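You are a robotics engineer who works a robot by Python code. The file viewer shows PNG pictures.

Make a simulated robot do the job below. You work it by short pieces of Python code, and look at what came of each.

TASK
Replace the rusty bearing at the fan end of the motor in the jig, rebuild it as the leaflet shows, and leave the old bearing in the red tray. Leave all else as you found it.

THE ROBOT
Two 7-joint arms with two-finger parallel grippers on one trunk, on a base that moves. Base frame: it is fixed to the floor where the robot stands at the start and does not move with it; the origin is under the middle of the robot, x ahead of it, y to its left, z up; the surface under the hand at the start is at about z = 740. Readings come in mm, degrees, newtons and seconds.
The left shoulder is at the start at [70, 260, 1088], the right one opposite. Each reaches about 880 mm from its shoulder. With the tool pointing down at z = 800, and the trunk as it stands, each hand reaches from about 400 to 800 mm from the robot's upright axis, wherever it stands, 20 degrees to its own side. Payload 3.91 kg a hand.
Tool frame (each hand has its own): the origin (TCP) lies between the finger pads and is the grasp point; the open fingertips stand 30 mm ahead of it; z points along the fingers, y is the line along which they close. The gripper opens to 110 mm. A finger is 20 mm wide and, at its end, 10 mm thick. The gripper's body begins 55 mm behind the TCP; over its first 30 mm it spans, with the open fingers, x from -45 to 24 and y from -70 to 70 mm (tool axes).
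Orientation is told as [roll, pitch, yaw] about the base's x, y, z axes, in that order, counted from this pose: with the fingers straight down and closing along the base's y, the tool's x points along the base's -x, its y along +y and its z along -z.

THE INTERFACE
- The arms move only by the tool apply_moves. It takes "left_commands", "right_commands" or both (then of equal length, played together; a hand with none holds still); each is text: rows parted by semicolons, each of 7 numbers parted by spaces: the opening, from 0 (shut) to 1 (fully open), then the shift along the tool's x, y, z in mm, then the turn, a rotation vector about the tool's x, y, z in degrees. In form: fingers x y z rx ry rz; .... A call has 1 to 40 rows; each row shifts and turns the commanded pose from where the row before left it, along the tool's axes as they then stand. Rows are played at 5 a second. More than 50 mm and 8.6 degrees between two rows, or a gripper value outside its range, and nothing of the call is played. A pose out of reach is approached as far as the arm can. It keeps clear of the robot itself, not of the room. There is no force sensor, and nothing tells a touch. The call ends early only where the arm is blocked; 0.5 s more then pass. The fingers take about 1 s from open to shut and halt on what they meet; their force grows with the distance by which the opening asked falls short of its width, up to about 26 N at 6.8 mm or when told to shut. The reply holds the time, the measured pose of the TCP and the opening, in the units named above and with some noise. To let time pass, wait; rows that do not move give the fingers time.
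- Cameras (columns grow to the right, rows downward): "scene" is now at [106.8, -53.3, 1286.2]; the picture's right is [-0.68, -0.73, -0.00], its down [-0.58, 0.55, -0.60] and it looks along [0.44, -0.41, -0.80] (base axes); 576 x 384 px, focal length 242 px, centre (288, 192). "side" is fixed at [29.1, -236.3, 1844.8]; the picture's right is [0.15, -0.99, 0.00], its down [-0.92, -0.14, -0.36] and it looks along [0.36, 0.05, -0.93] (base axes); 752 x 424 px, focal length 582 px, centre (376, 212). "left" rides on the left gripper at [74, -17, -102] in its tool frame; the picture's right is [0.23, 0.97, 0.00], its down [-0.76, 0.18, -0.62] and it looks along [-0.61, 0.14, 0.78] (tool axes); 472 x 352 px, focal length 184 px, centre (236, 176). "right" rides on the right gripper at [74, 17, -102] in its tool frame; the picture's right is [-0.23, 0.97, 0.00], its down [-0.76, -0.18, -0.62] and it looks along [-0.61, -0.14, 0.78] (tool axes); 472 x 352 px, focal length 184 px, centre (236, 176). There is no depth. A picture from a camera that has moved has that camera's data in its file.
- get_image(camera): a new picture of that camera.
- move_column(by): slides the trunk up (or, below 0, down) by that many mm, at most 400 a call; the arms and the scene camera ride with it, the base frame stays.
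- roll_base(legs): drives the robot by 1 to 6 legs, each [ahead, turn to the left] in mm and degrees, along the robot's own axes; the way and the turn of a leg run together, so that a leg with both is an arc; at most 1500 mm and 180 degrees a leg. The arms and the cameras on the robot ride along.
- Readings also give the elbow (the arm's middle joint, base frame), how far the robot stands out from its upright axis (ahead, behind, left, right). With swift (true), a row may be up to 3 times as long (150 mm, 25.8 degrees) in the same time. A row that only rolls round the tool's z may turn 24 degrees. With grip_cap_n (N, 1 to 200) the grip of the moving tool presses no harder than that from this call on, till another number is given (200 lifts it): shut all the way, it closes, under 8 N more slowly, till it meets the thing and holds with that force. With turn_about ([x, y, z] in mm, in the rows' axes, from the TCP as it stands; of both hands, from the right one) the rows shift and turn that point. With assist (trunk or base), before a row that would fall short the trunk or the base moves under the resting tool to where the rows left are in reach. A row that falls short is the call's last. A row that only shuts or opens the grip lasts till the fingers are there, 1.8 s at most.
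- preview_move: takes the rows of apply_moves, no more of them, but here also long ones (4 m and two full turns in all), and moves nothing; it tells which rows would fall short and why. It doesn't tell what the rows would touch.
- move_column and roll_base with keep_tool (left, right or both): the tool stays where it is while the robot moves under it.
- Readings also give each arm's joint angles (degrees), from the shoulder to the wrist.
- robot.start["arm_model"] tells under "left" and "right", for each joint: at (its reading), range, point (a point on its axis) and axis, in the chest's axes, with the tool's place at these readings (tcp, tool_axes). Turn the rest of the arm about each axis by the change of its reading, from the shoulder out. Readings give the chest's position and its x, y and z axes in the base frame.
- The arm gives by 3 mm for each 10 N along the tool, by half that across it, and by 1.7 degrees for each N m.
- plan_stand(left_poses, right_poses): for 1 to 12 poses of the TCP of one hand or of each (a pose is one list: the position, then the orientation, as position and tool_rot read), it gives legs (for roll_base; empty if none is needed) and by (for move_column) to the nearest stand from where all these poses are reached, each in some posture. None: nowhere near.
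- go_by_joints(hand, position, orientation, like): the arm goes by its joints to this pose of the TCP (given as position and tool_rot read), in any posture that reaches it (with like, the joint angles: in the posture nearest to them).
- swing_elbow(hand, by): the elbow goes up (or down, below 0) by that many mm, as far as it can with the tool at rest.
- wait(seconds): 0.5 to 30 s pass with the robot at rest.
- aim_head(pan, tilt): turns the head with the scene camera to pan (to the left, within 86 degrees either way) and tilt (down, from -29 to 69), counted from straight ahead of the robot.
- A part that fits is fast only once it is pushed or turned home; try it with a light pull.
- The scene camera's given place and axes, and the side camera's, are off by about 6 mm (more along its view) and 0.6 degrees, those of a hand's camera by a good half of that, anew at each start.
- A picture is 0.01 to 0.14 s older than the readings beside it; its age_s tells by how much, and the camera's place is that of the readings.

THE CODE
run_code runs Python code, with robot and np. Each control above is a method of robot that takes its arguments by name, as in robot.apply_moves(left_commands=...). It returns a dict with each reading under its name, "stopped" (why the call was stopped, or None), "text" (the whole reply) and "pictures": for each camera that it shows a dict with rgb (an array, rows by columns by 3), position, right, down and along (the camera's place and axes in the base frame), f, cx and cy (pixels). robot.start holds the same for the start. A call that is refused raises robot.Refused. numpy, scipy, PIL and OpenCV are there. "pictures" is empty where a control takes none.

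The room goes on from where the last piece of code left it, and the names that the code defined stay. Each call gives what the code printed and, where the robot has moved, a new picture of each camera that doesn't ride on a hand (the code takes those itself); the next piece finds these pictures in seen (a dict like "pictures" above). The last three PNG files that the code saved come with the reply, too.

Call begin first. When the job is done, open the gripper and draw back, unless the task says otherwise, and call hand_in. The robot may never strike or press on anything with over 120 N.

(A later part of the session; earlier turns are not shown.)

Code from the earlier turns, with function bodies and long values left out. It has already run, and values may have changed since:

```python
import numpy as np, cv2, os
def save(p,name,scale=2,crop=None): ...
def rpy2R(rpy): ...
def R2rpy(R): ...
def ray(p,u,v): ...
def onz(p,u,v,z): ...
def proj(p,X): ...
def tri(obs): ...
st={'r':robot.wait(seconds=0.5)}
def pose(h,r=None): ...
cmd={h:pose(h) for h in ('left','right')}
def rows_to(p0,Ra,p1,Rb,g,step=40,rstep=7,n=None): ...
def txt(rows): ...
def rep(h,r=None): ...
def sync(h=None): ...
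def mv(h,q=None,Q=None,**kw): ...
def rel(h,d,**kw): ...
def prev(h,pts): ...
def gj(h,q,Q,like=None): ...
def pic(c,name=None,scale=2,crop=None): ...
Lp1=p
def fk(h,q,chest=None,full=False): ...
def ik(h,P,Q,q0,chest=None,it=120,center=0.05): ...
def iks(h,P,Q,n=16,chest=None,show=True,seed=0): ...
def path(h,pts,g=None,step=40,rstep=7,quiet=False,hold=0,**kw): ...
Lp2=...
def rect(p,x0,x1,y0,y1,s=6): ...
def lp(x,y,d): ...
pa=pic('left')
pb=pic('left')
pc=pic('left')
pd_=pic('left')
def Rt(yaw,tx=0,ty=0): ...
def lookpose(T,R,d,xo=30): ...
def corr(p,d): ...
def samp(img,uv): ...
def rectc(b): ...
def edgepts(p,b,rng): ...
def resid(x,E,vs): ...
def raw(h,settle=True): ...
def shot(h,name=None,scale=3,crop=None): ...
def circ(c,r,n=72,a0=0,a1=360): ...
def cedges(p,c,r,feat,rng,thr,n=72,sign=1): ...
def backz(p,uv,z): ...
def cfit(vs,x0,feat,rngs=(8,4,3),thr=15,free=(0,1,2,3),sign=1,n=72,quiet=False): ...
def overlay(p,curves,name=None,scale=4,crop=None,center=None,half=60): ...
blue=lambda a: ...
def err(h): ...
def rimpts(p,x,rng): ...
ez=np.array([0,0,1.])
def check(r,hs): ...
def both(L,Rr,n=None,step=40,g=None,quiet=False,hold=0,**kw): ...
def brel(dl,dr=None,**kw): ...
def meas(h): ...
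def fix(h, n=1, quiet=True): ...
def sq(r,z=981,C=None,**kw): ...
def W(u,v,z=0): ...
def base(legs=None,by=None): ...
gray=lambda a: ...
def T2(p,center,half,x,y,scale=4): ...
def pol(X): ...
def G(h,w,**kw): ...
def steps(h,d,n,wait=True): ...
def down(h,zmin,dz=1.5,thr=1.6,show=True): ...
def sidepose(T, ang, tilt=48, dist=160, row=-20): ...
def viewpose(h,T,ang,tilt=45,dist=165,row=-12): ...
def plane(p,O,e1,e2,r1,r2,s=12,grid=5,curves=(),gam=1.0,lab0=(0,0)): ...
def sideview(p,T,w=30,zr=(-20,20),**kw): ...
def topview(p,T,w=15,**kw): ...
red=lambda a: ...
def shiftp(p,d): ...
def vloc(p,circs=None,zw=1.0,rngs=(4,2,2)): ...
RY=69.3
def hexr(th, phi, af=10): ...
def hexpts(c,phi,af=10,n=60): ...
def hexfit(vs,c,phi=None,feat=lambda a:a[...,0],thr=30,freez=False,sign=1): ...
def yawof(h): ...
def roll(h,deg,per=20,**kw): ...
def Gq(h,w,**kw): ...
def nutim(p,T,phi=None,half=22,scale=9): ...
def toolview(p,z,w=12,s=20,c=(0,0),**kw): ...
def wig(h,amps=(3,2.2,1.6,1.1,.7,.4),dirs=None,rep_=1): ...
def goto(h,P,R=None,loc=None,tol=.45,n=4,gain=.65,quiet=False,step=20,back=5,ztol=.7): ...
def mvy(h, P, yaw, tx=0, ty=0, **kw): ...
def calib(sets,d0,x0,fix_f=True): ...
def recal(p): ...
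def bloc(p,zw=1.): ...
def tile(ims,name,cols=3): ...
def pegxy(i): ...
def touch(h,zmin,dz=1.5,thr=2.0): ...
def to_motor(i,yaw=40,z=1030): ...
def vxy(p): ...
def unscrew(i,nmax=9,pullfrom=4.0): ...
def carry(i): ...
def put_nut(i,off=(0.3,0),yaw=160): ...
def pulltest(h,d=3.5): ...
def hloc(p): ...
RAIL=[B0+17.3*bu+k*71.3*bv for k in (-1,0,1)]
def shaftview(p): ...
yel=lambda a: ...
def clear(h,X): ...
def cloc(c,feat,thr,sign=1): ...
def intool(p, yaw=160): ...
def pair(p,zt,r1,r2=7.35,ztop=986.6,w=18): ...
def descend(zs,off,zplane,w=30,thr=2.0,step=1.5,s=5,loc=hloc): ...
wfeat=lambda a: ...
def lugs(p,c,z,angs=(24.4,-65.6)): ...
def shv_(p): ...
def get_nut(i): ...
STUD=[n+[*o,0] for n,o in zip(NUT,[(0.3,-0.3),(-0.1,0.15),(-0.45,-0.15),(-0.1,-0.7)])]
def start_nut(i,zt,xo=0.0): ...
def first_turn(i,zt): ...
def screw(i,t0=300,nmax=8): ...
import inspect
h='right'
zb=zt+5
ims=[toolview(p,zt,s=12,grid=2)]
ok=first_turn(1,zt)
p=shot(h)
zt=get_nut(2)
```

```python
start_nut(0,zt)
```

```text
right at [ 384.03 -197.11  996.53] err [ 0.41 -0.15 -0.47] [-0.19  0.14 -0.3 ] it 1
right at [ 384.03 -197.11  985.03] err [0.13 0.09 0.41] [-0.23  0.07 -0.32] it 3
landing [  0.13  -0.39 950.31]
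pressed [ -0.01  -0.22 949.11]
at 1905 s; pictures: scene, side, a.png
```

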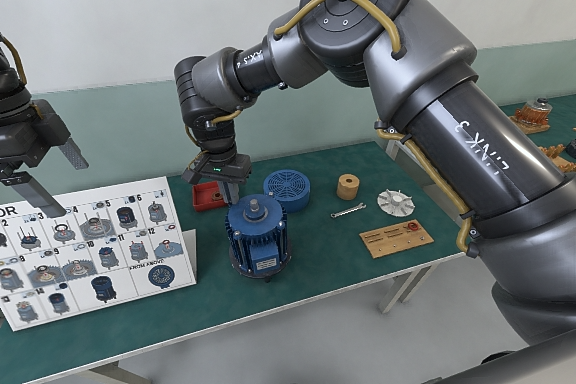

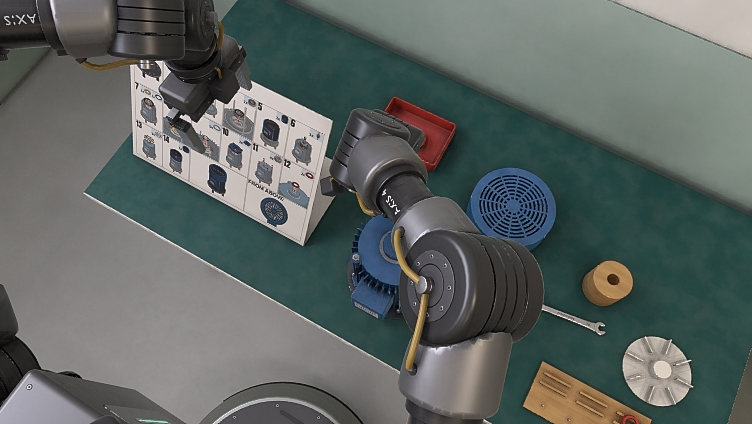

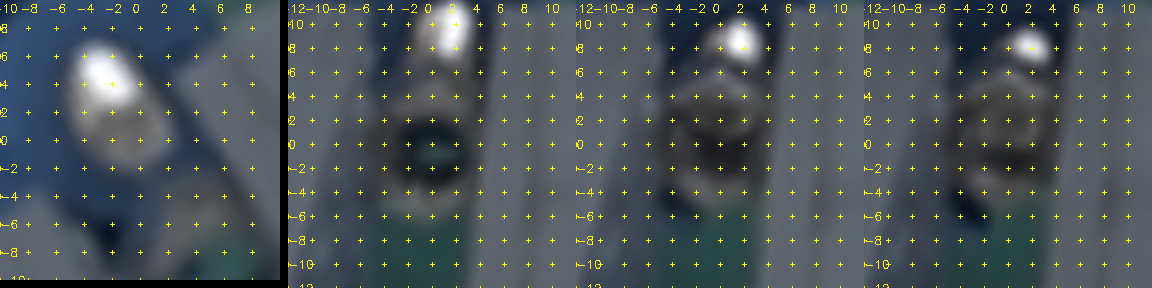

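```python
h='right';zb=zt+5
ims=[]
p=shot(h);print('raw',p['P']-STUD[0]-zb*ez,'d',vxy(p)[0],p['w'],err(h));ims.append(toolview(p,zt,s=20,grid=2))
roll(h,-60,15);p=shot(h);print('raw',p['P']-STUD[0]-zb*ez,'d',vxy(p)[0],p['w'],err(h));ims.append(toolview(p,zt,s=20,grid=2))
roll(h,-60,15);p=shot(h);print('raw',p['P']-STUD[0]-zb*ez,'d',vxy(p)[0],p['w'],err(h));ims.append(toolview(p,zt,s=20,grid=2))
tile(ims,'a.png',3)
```

```text
raw [ -0.21  -2.01 949.65] d [ 0.15  1.84 -0.56] 9.2 [ 0.37 -2.09  1.07 -0.21  0.09 -0.2 ]
raw [ -0.34  -2.18 949.26] d [0.11 1.74 0.02] 9.2 [-0.03 -2.09  0.87 -0.2   0.61 -0.5 ]
raw [ -1.42  -0.28 949.28] d [0.88 0.04 0.01] 9.2 [-1.53  0.71  0.87  0.13  0.43 -0.5 ]
at 1909 s; pictures: scene, side, a.png
```

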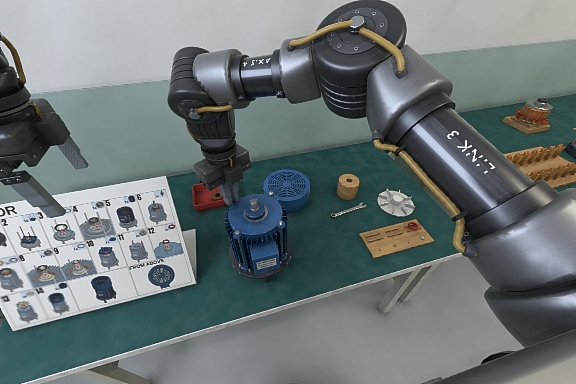

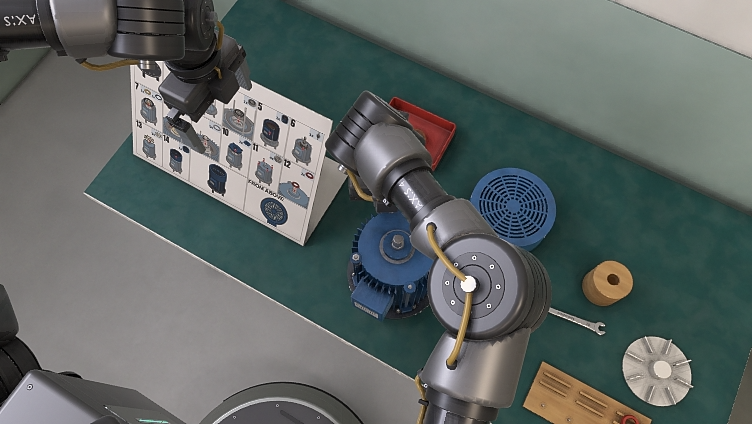

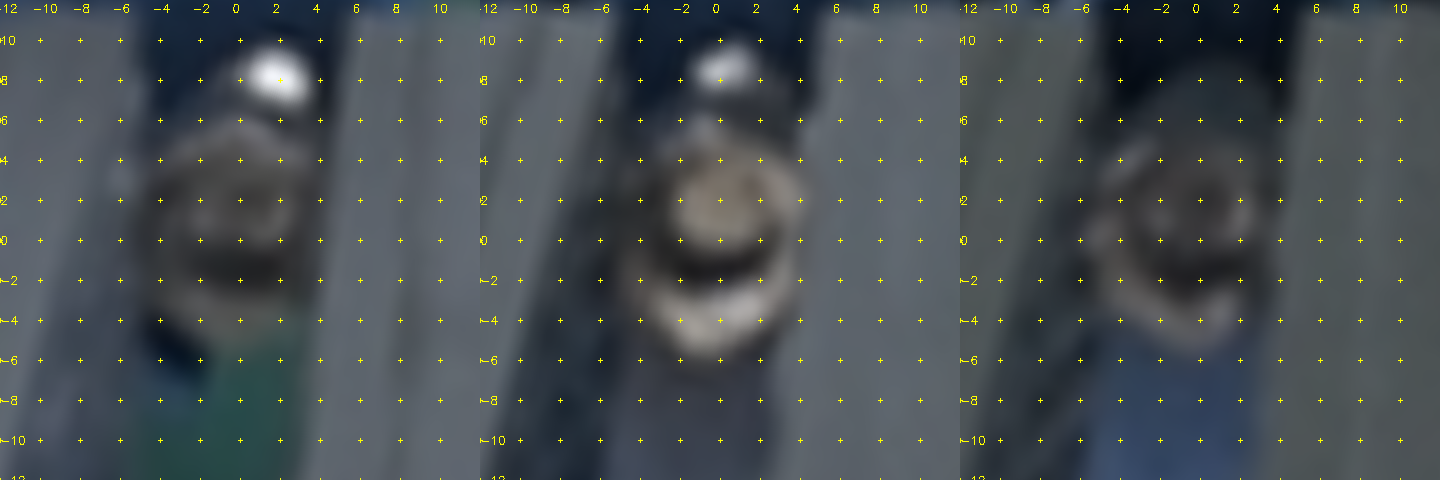

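```python
ims=[]
roll(h,-90,15);p=shot(h);print('raw',p['P']-STUD[0]-zb*ez,'d',vxy(p)[0],p['w'],err(h));ims.append(toolview(p,zt,s=20,grid=2))
roll(h,-90,15);p=shot(h);print('raw',p['P']-STUD[0]-zb*ez,'d',vxy(p)[0],p['w'],err(h));ims.append(toolview(p,zt,s=20,grid=2))
z0=pose(h)[0][2];c0=cmd[h][0].copy();mv(h,[*c0[:2],z0+3],quiet=True,step=1.5);st['r']=robot.wait(seconds=.5);dz=pose(h)[0][2]-z0;print('pull',dz,st['r']['right_width'])
p=shot(h);ims.append(toolview(p,zt,s=20,grid=2))
mv(h,[*c0[:2],z0-(0 if dz<1 else 1.5)],quiet=True,step=1.5)
tile(ims,'a.png',3)
```

```text
raw [ -0.49  -0.88 948.73] d [0.11 1.08 0.34] 9.2 [-0.23 -0.39  0.97  0.15  0.33 -0.5 ]
raw [ -0.23  -0.43 948.54] d [0.4  0.65 0.07] 9.2 [-0.33 -0.19  0.27  0.13  0.43 -0.2 ]
pull 0.10000000000002274 9.2
at 1916 s; pictures: scene, side, a.png
```

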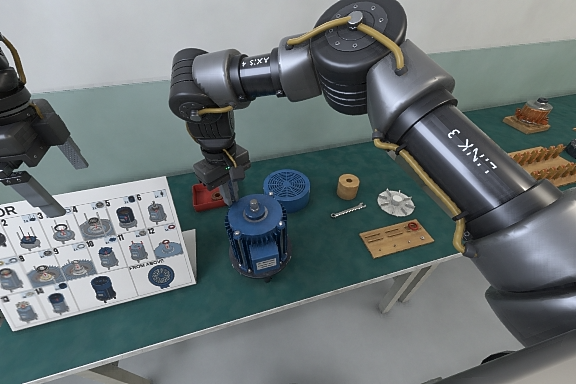

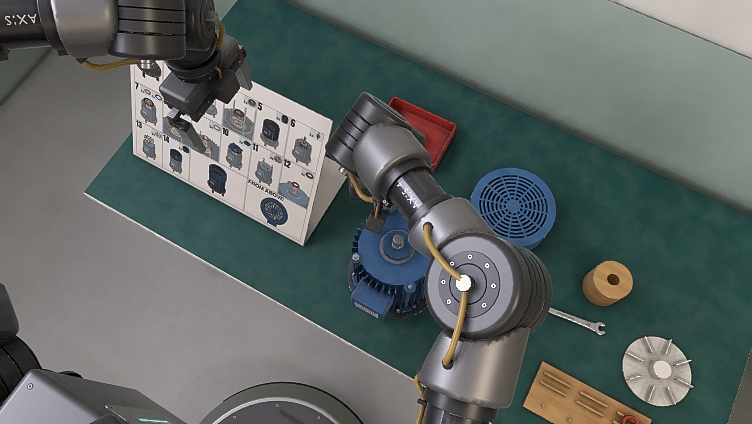

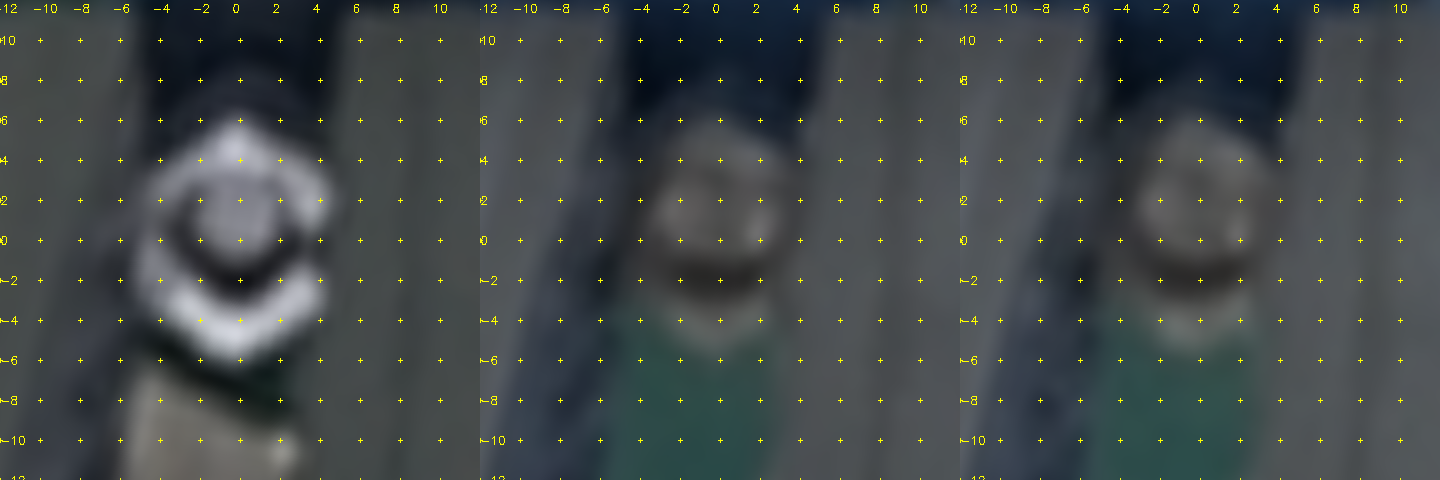

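```python
print(screw(0))
```

```text
turns 1.67 z 979.6 9.1 [9.1] [-0.73 -0.79  0.73 -0.1  -0.02 -0.2 ]
turns 2.50 z 978.9 9.3 [9.3] [-0.93 -1.69  0.97  0.    0.    0.1 ]
turns 3.33 z 977.7 9.0 [9.0] [ 0.17  0.01 -0.6   0.    0.    0.1 ]
turns 4.17 z 977.1 9.0 [9.0] [-0.43  0.21  1.63  0.21 -0.06 -0.4 ]
turns 5.00 z 975.6 9.2 [9.2, 9.2, 9.2, 9.2, 9.2, 9.2, 9.2, 9.2, 9.2, 9.2, 9.2, 9.2, 9.2, 9.2, 9.2, 9.2, 9.2, 9.2, 9.2, 9.2] [ 0.17 -1.29 -0.1   0.49  0.09 -0.1 ]
turns 5.21 z 976.5 9.2 [9.2, 9.2, 9.4, 9.4, 10.0] [-0.53 -0.29  0.6  -0.02  0.14 -0.2 ]
True
at 1991 s; pictures: scene, side, a.png
```

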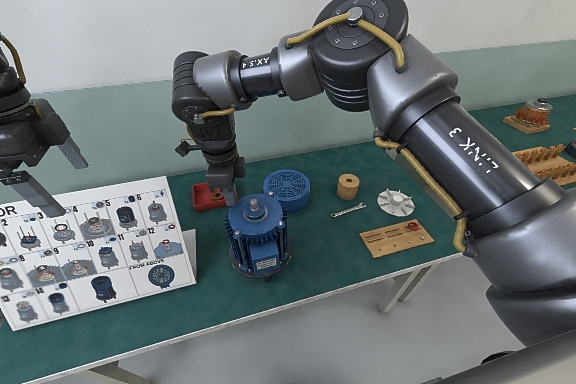

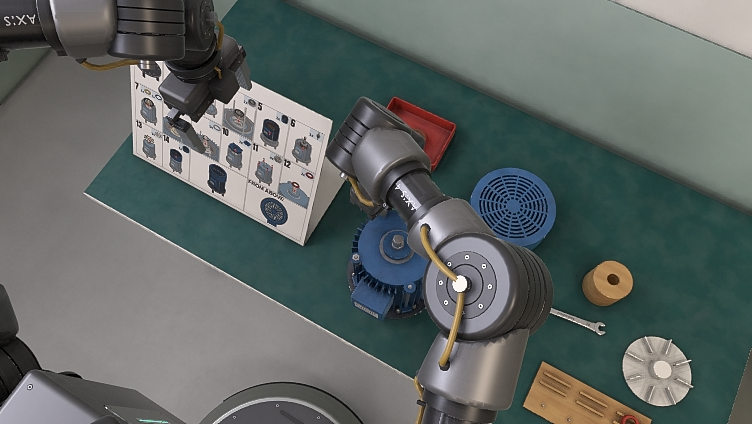

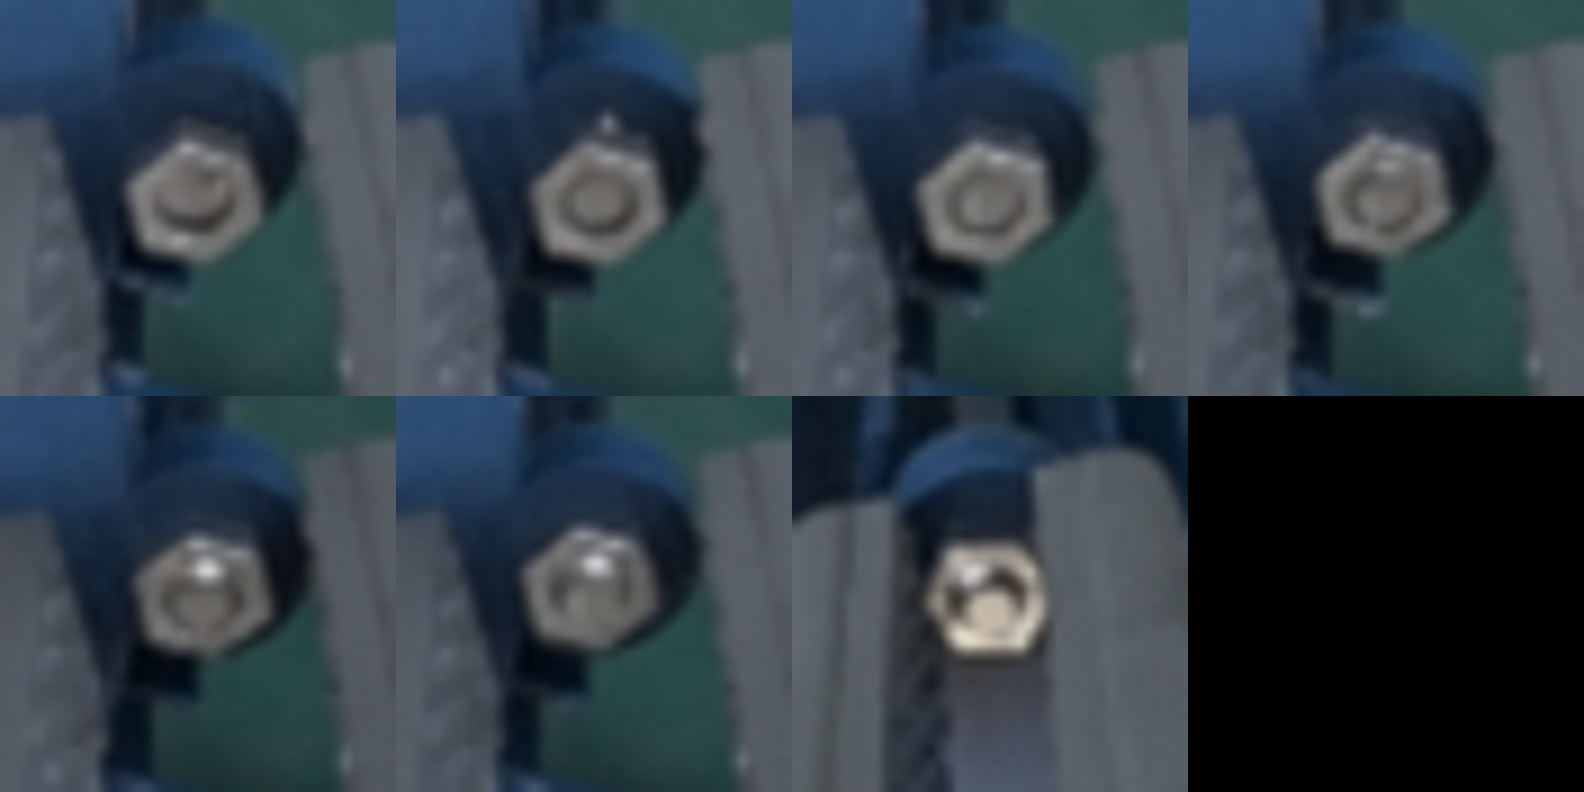

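```python
print(Gq('right',20));rel('right',[0,0,30],quiet=True)
zt=get_nut(3)
```

```text
20.0
nut [  2.04   1.95 751.  ] 5.245852850063774 10.392123851167577 0.06807268187322002 49
right at [  74.84 -661.    783.  ] err [-0.14 -0.4   0.54] [ 0.05  0.16 -0.18] it 3
w 9.4 9.4 nut top in tool 24.17916430211517 yaw 155.24585285006378
at 2011 s; pictures: scene, side, a.png
```

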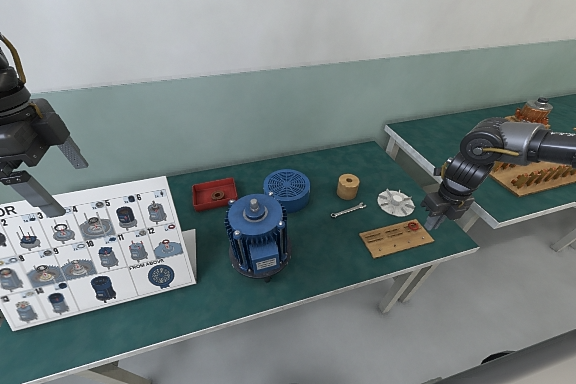

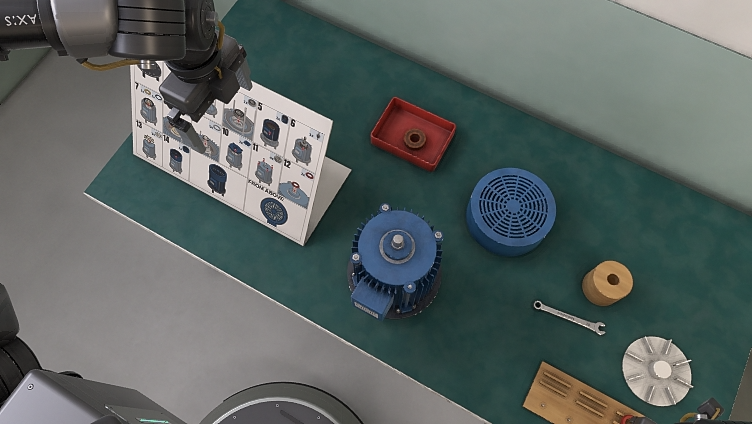

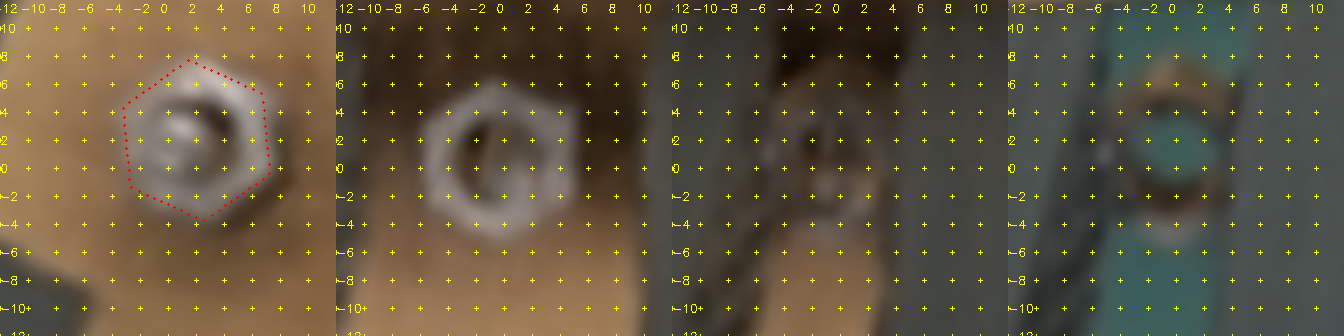

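```python
zt=25.3;start_nut(2,zt)
```

```text
right at [ 255.58 -254.84  996.3 ] err [-0.35 -0.45 -0.51] [-0.04  0.21 -0.08] it 1
right at [ 255.58 -254.84  984.8 ] err [ 0.26 -0.74  0.43] [ 0.33  0.03 -0.08] it 6
landing [ -0.15  -0.03 950.99]
pressed [  0.1    0.34 949.02]
at 2034 s; pictures: scene, side, a.png
```

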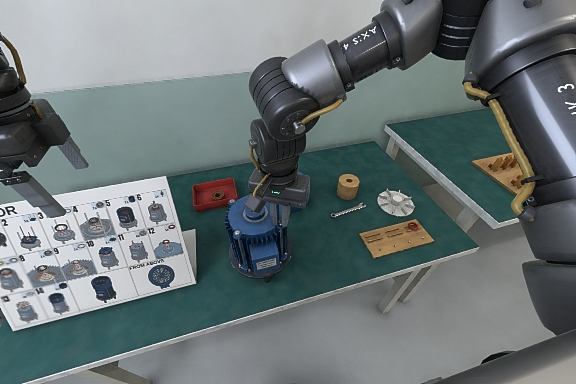

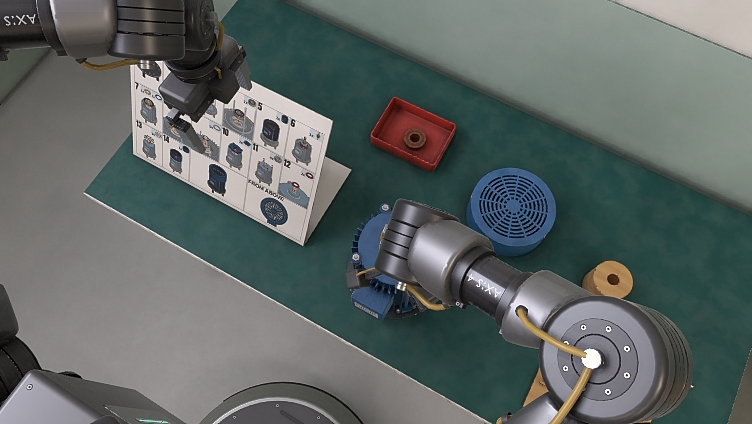

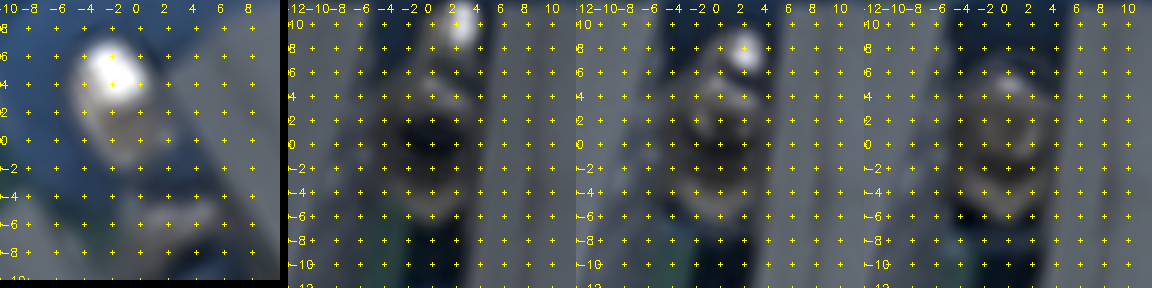

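```python
ok=first_turn(2,zt);print(ok)
if ok: print(screw(2))
```

```text
after turn [ -0.27   0.41 948.52] 9.2
pull 0.10000000000002274 9.2
True
turns 1.67 z 978.6 9.3 [9.3] [ 0.82  0.24  0.83  0.02 -0.1   0.  ]
turns 2.50 z 978.5 9.1 [9.1] [ 1.22  0.54  0.27 -0.06 -0.21 -0.1 ]
turns 3.33 z 977.4 9.3 [9.3] [ 0.62  1.04  1.1   0.05 -0.3  -0.2 ]
turns 4.17 z 976.5 9.3 [9.3] [ 1.72  0.04 -0.17 -0.02  0.1  -0.  ]
turns 5.00 z 976.1 9.4 [9.4, 9.4, 9.4, 9.4, 9.4, 9.4, 9.4, 9.4, 9.4, 9.4, 9.4, 9.4, 9.4, 9.4, 9.4, 9.4, 9.4, 9.4, 9.4, 9.4] [1.62 0.74 0.6  0.1  0.02 0.4 ]
turns 5.17 z 975.7 9.0 [9.0, 9.0, 9.3, 9.9] [ 1.62 -0.46  0.8   0.13  0.06  0.5 ]
True
at 2109 s; pictures: scene, side, a.png
```

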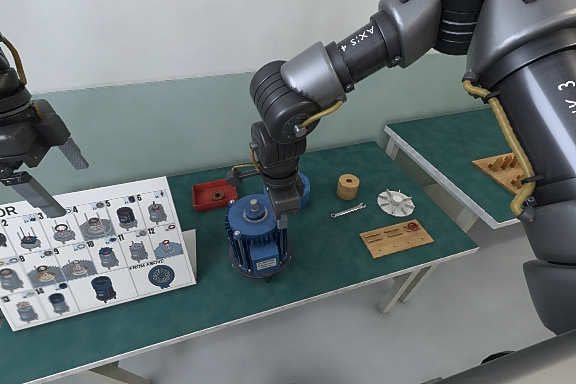

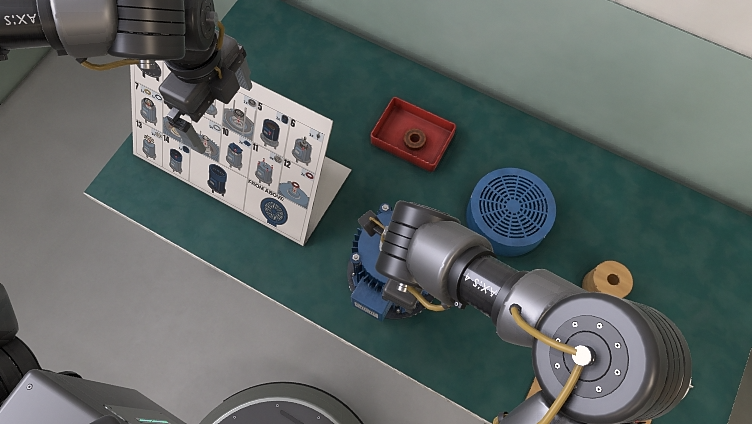

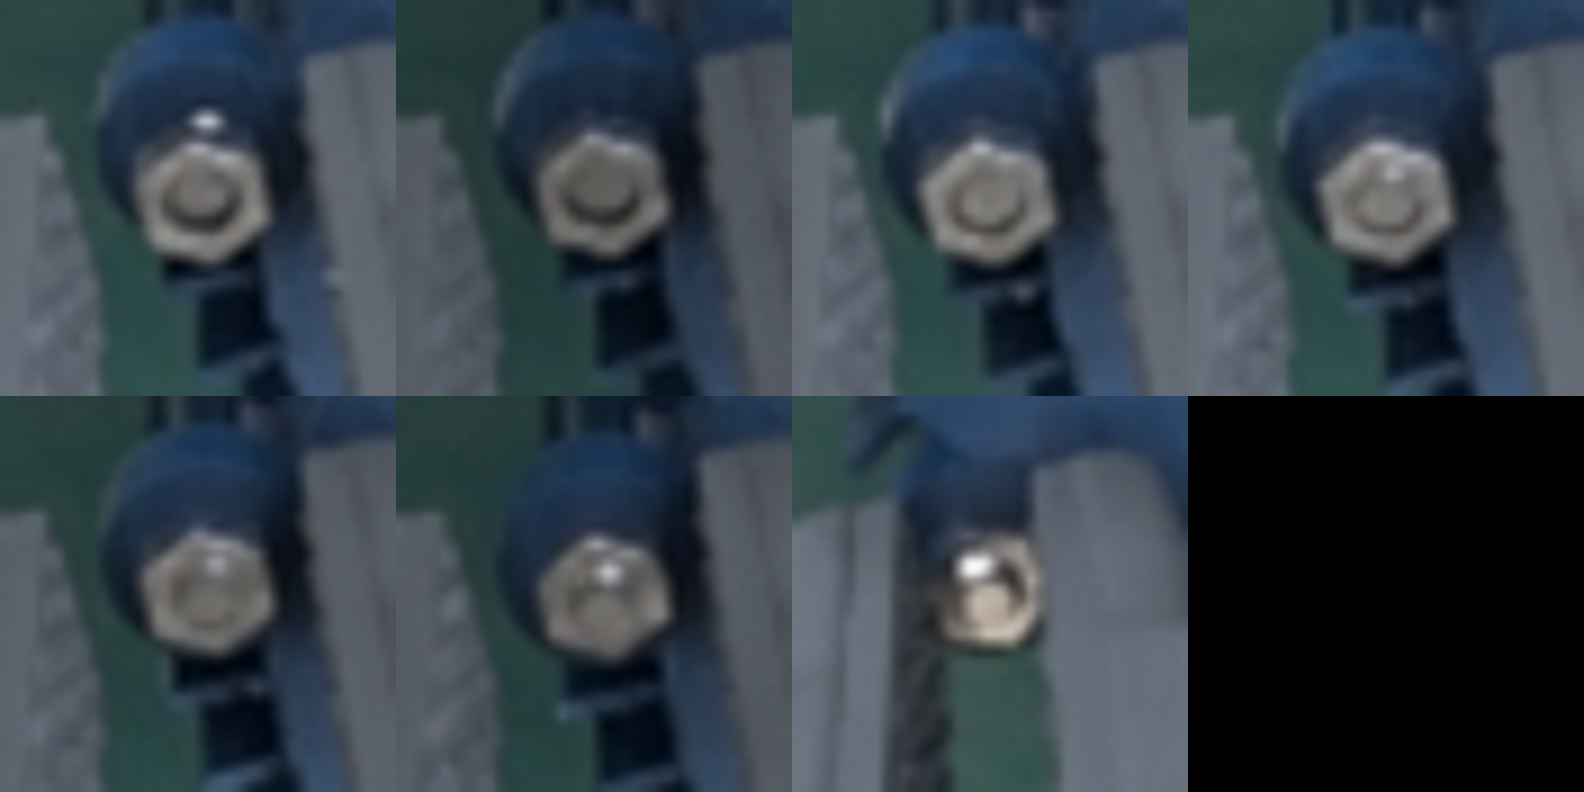

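```python
h='right';print(Gq(h,20));rel(h,[0,0,12],quiet=True)
mvy(h,None,250,quiet=True)
p=shot(h);p=shiftp(p,vxy(p)[0])
for ft,nm in ((lambda a:a[...,0],'r'),):
    print(hexfit([p],STUD[2]+950.2*ez,feat=ft,thr=15))
tile([topview(p,STUD[2]+950.2*ez,12,s=20,grid=2)],'a.png',1)
```

```text
19.8
(array([ 255.32, -254.18,  950.2 ]), np.float64(54.517650323322485), np.float64(10.265374558316793), np.float64(0.08262917956618576), 49)
at 2112 s; pictures: scene, side, a.png
```

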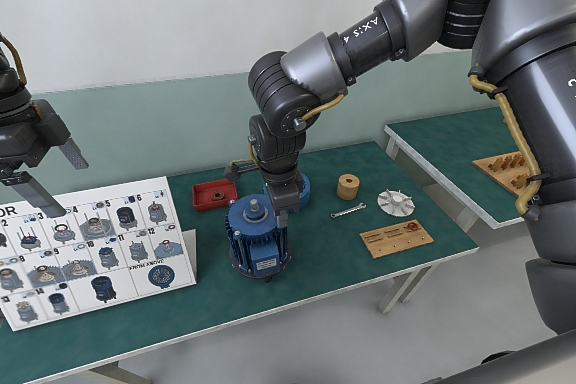

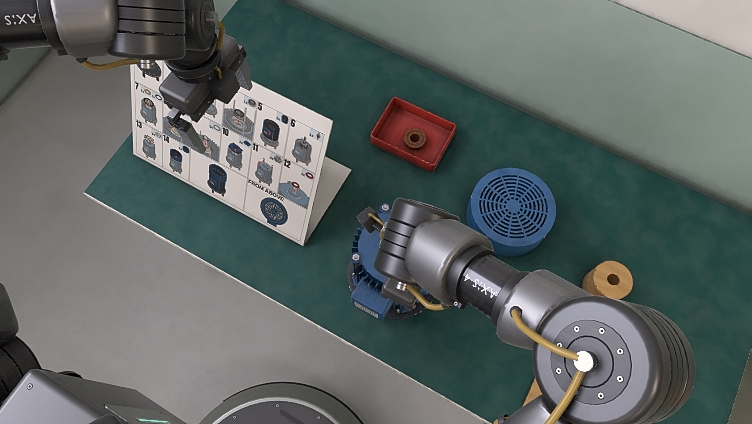

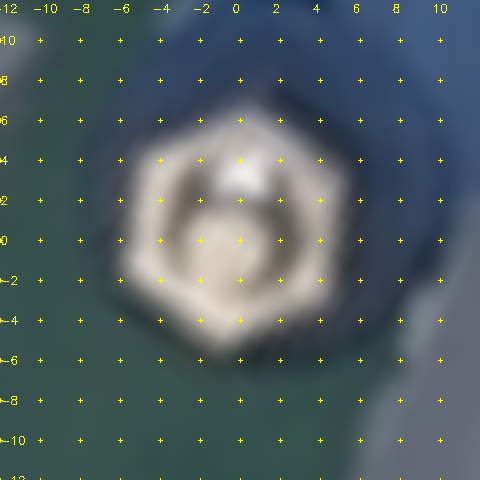

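```python
def nutlook(i):
    h='right';p=shot(h);p=shiftp(p,vxy(p)[0]);c,phi,af,res,n=hexfit([p],STUD[i]+950.2*ez,feat=lambda a:a[...,0],thr=15)
    return phi,res,topview(p,STUD[i]+950.2*ez,10,s=12,grid=2,curves=[hexpts(c,phi)])
def snug(i):
    h='right'
    path(h,[([*cmd[h][0][:2],1030],None),(STUD[i]+1030*ez,None)],quiet=True);mvy(h,STUD[i]+988*ez,250,quiet=True)
    phi,res,im0=nutlook(i);yaw=270+((phi-90-270+30)%60-30)
    mvy(h,None,yaw,quiet=True)
    goto(h,STUD[i]+976.2*ez,None,loc=vxy,tol=.8,ztol=.6,n=3,quiet=True,back=4,step=6)
    w=Gq(h,0);ws=[]
    for j in range(12):
        roll(h,-7.5);ws.append(st['r']['right_width'])
        if ws[-1]>w+.75: break
    Gq(h,20);mvy(h,STUD[i]+988*ez,250,quiet=True)
    phi2,res2,im1=nutlook(i)
    print(i,'phi %.1f -> %.1f'%(phi,phi2),'res %.2f %.2f'%(res,res2),w,ws)
    return [im0,im1]
ims=[]
for i in (3,1,0,2): ims+=snug(i)
tile(ims,'a.png',4)
```

```text
3 phi 57.4 -> 1.8 res 0.10 0.07 9.4 [9.7, 9.9, 10.4]
1 phi 34.1 -> 25.1 res 0.14 0.12 9.1 [9.5, 9.5, 9.8, 10.5]
0 phi 47.6 -> 42.8 res 0.12 0.07 9.4 [9.6, 9.8, 10.0, 10.2]
2 phi 50.5 -> 49.7 res 0.08 0.08 9.1 [9.6, 9.8, 10.1]
at 2166 s; pictures: scene, side, a.png
```

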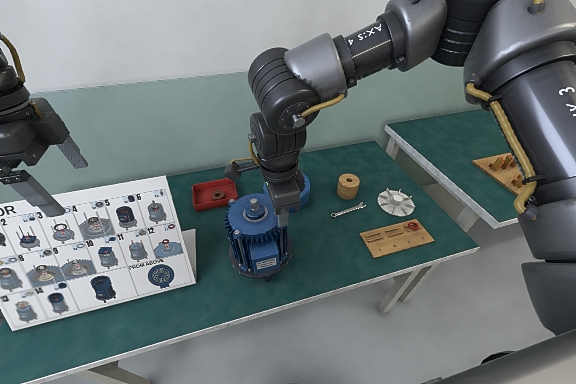

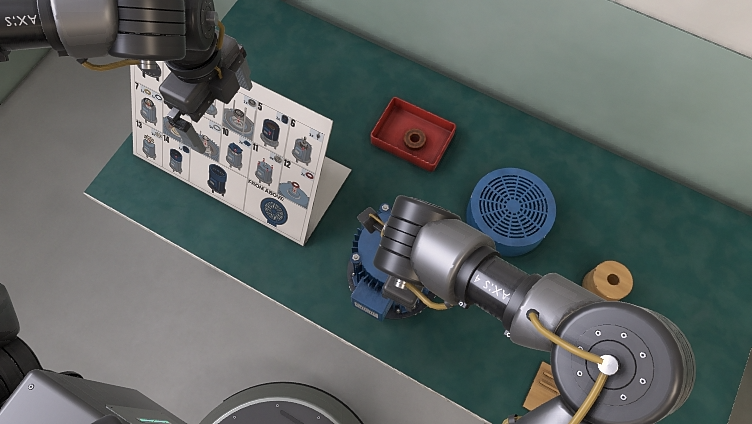

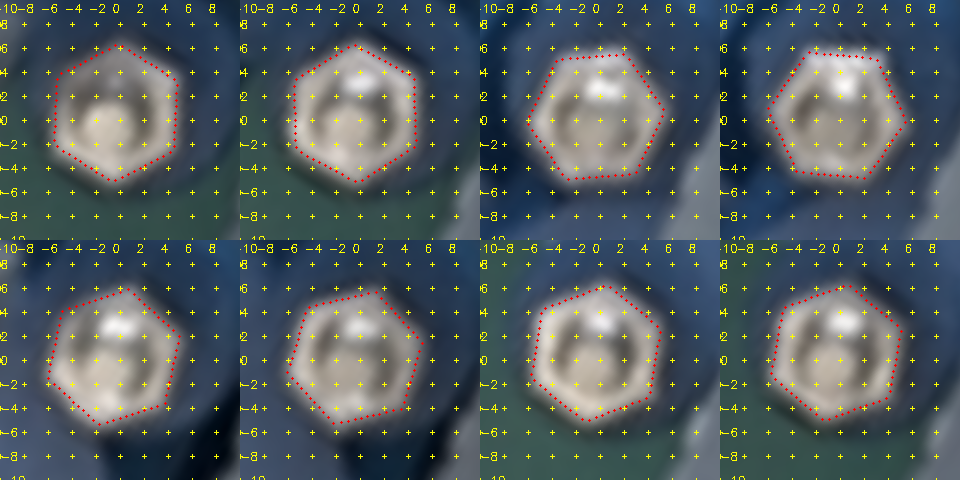

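```python
rel('right',[0,0,60],quiet=True)
import os,glob
print(os.getcwd(),glob.glob('*.png'))
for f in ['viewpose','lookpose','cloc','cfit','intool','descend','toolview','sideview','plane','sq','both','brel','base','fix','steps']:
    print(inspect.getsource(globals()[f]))
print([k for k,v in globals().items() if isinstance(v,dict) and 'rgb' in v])
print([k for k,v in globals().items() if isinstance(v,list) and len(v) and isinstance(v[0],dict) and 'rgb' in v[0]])
```

```text
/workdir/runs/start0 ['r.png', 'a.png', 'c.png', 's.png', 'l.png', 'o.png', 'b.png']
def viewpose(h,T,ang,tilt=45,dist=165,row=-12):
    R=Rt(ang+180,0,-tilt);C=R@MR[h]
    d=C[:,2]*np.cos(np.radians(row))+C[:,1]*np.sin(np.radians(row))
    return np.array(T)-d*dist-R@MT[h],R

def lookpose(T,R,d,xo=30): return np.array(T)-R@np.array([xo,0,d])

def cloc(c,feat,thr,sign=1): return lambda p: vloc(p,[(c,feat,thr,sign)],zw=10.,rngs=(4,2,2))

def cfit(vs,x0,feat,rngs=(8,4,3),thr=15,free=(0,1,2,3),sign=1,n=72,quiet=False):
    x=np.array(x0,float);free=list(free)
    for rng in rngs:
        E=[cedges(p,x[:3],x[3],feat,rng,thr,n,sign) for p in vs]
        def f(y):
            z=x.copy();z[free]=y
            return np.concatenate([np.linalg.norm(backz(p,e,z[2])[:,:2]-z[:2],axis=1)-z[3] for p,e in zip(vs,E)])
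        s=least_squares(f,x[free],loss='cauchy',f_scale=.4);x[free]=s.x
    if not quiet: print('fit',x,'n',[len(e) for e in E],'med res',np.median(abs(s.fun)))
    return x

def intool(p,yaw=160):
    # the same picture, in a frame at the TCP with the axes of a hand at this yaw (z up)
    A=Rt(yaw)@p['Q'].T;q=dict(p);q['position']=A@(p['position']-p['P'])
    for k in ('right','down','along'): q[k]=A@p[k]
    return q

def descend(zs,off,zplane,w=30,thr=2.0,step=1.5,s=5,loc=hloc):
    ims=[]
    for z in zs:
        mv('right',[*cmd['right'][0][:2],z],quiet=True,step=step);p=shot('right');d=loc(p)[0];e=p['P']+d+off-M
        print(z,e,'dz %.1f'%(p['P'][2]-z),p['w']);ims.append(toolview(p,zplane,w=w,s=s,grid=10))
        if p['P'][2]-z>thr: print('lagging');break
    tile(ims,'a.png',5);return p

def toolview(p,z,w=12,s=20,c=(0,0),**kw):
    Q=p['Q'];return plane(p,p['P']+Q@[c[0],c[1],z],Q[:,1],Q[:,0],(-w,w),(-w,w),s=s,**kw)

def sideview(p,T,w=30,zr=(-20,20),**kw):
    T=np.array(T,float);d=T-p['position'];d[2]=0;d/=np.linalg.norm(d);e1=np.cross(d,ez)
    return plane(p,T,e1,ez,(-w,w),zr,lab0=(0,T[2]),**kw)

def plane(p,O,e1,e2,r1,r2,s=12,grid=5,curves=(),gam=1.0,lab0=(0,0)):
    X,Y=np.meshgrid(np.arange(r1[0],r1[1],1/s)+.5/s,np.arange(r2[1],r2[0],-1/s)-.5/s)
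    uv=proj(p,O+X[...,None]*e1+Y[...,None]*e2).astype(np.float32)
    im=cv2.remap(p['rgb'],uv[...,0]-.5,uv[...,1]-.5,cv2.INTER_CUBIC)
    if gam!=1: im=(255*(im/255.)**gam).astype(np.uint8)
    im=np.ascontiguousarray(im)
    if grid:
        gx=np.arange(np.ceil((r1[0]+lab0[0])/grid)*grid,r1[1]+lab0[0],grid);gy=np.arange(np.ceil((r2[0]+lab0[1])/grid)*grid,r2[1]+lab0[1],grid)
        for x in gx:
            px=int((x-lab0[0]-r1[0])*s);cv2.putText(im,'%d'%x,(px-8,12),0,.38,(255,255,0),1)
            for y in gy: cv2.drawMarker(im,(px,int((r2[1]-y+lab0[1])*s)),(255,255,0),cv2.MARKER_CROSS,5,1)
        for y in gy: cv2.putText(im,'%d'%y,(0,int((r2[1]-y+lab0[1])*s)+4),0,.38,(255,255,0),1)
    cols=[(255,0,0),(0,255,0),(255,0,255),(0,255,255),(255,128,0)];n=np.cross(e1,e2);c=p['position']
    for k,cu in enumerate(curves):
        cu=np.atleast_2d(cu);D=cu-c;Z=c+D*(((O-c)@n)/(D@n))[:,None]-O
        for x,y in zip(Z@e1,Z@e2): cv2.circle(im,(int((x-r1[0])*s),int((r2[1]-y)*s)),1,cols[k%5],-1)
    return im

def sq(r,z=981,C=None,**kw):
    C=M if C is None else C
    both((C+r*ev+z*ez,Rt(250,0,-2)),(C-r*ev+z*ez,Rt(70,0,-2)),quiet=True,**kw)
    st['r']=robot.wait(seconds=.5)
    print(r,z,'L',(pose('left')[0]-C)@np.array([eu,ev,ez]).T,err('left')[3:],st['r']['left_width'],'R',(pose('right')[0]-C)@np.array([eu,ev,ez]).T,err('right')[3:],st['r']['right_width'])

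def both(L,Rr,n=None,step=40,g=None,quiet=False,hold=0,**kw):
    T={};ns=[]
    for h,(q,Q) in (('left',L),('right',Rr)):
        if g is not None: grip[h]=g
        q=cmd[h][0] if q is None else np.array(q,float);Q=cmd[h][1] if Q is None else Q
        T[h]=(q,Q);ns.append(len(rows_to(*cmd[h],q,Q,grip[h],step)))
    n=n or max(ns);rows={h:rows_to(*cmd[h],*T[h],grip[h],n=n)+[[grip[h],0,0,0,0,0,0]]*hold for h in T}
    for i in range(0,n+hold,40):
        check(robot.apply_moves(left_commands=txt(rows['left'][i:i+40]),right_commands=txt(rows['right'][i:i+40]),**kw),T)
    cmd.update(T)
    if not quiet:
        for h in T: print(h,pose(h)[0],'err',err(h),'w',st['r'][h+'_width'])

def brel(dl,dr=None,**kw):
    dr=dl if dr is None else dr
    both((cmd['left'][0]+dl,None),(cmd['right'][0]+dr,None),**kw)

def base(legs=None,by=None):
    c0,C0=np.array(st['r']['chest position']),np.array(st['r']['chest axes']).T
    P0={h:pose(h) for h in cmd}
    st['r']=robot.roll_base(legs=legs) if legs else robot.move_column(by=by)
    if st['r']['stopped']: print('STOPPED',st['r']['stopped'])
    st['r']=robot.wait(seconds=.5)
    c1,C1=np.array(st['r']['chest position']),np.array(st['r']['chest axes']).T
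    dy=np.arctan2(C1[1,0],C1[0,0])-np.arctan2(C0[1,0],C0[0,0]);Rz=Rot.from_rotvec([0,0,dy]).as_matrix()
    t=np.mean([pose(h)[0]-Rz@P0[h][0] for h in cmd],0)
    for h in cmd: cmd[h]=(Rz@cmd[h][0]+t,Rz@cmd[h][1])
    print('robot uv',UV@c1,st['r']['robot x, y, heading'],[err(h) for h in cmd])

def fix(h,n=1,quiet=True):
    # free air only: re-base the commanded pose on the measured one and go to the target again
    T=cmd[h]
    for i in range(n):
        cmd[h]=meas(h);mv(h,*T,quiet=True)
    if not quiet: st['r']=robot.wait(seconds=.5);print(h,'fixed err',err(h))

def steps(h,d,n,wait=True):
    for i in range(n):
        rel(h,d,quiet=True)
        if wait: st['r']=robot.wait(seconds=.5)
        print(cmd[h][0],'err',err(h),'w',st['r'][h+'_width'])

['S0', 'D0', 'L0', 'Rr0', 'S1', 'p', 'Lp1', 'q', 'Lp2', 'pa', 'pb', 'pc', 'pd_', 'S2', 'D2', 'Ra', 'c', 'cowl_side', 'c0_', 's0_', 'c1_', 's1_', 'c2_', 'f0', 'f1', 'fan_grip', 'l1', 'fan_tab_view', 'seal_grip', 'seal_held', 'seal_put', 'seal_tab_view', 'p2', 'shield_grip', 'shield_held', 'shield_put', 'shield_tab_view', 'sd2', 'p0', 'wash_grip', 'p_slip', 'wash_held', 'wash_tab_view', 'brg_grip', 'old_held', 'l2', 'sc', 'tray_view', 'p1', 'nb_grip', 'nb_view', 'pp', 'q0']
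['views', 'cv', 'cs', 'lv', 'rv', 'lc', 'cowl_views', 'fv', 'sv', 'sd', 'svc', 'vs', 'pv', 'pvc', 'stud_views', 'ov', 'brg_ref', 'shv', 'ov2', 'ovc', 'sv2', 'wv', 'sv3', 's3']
at 2166 s; pictures: scene, side
```

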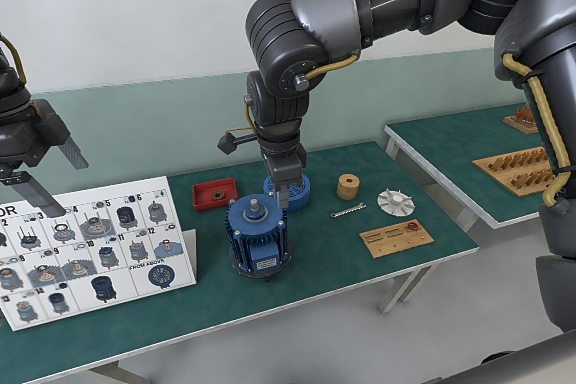

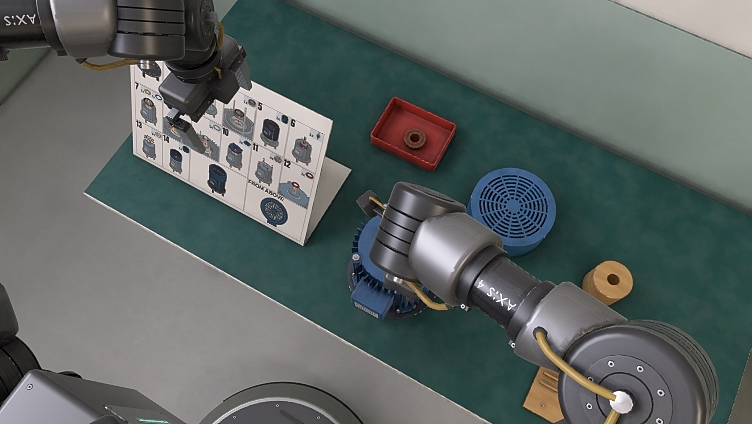

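```python
from PIL import Image
L=[Lp1,Lp2,pa,pb,pc,pd_]
tile([np.ascontiguousarray(x['rgb']) for x in L],'a.png',3)
```

```text
at 2166 s; pictures: a.png
```

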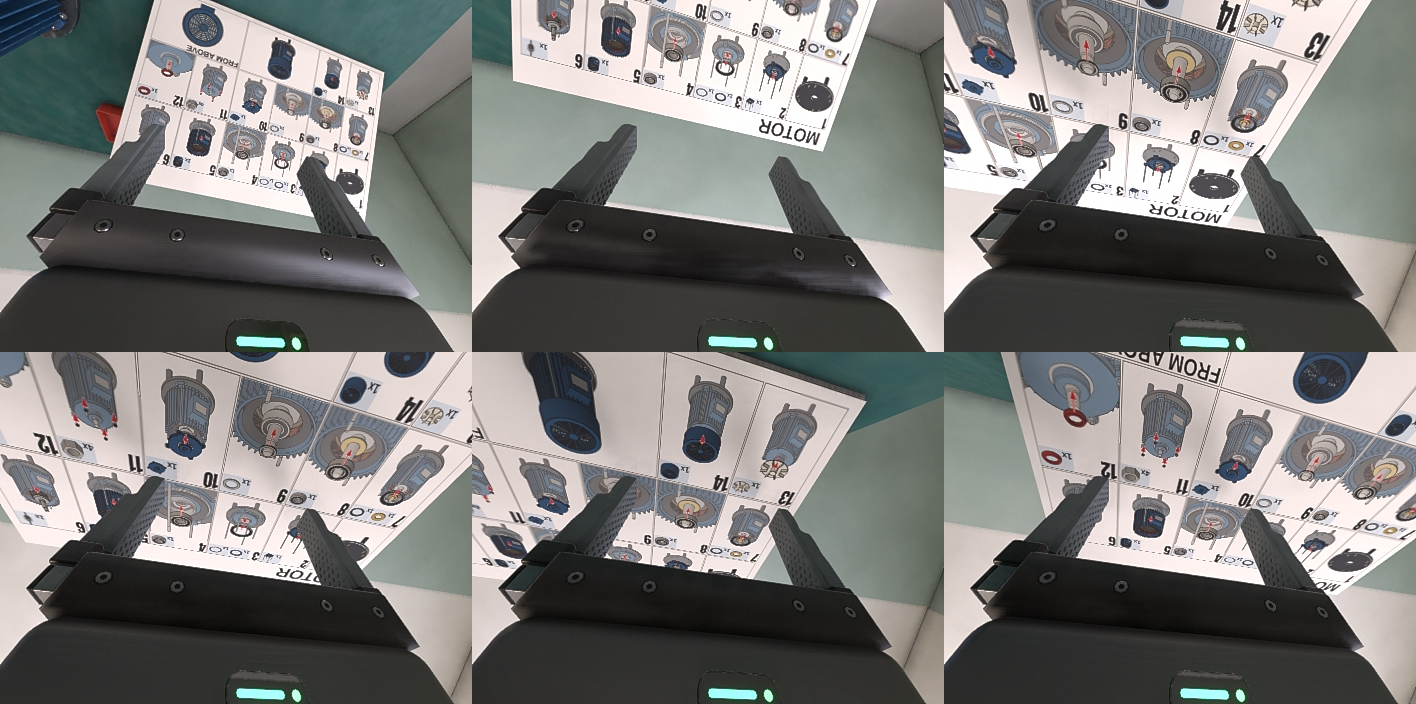

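```python
for k in ('seal_grip','seal_held','seal_put','seal_tab_view'):
    q=globals()[k];print(k,q['P'],q['w'],np.degrees(np.arctan2(-q['Q'][1,0],-q['Q'][0,0]))%360)
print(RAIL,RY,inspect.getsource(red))
h='right'
path(h,[([*cmd[h][0][:2],1045],None),(W(330,-300,1045),None)],quiet=True,g=44/110)
mvy(h,RAIL[0]*[1,1,0]+900*ez,RY+90,quiet=True)
mv(h,RAIL[0]*[1,1,0]+815*ez,quiet=True);pA=shot(h)
mvy(h,None,RY,quiet=True);pB=shot(h)
svs=[shiftp(q,bloc(q)[0]) for q in (pA,pB)];print([bloc(q) for q in (pA,pB)])
T=RAIL[0]*[1,1,0]
tile([topview(q,T+755*ez,25,s=8,grid=5) for q in svs]+[np.ascontiguousarray(pB['rgb'])],'a.png',3)
```

```text
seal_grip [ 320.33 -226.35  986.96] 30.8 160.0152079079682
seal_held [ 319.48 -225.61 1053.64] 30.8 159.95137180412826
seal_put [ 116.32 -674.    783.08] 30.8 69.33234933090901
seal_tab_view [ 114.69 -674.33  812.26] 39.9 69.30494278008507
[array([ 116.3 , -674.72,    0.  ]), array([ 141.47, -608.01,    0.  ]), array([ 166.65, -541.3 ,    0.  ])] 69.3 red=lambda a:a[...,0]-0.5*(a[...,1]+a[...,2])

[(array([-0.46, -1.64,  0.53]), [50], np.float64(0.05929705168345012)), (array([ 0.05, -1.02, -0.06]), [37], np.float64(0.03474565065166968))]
at 2176 s; pictures: scene, side, a.png
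```

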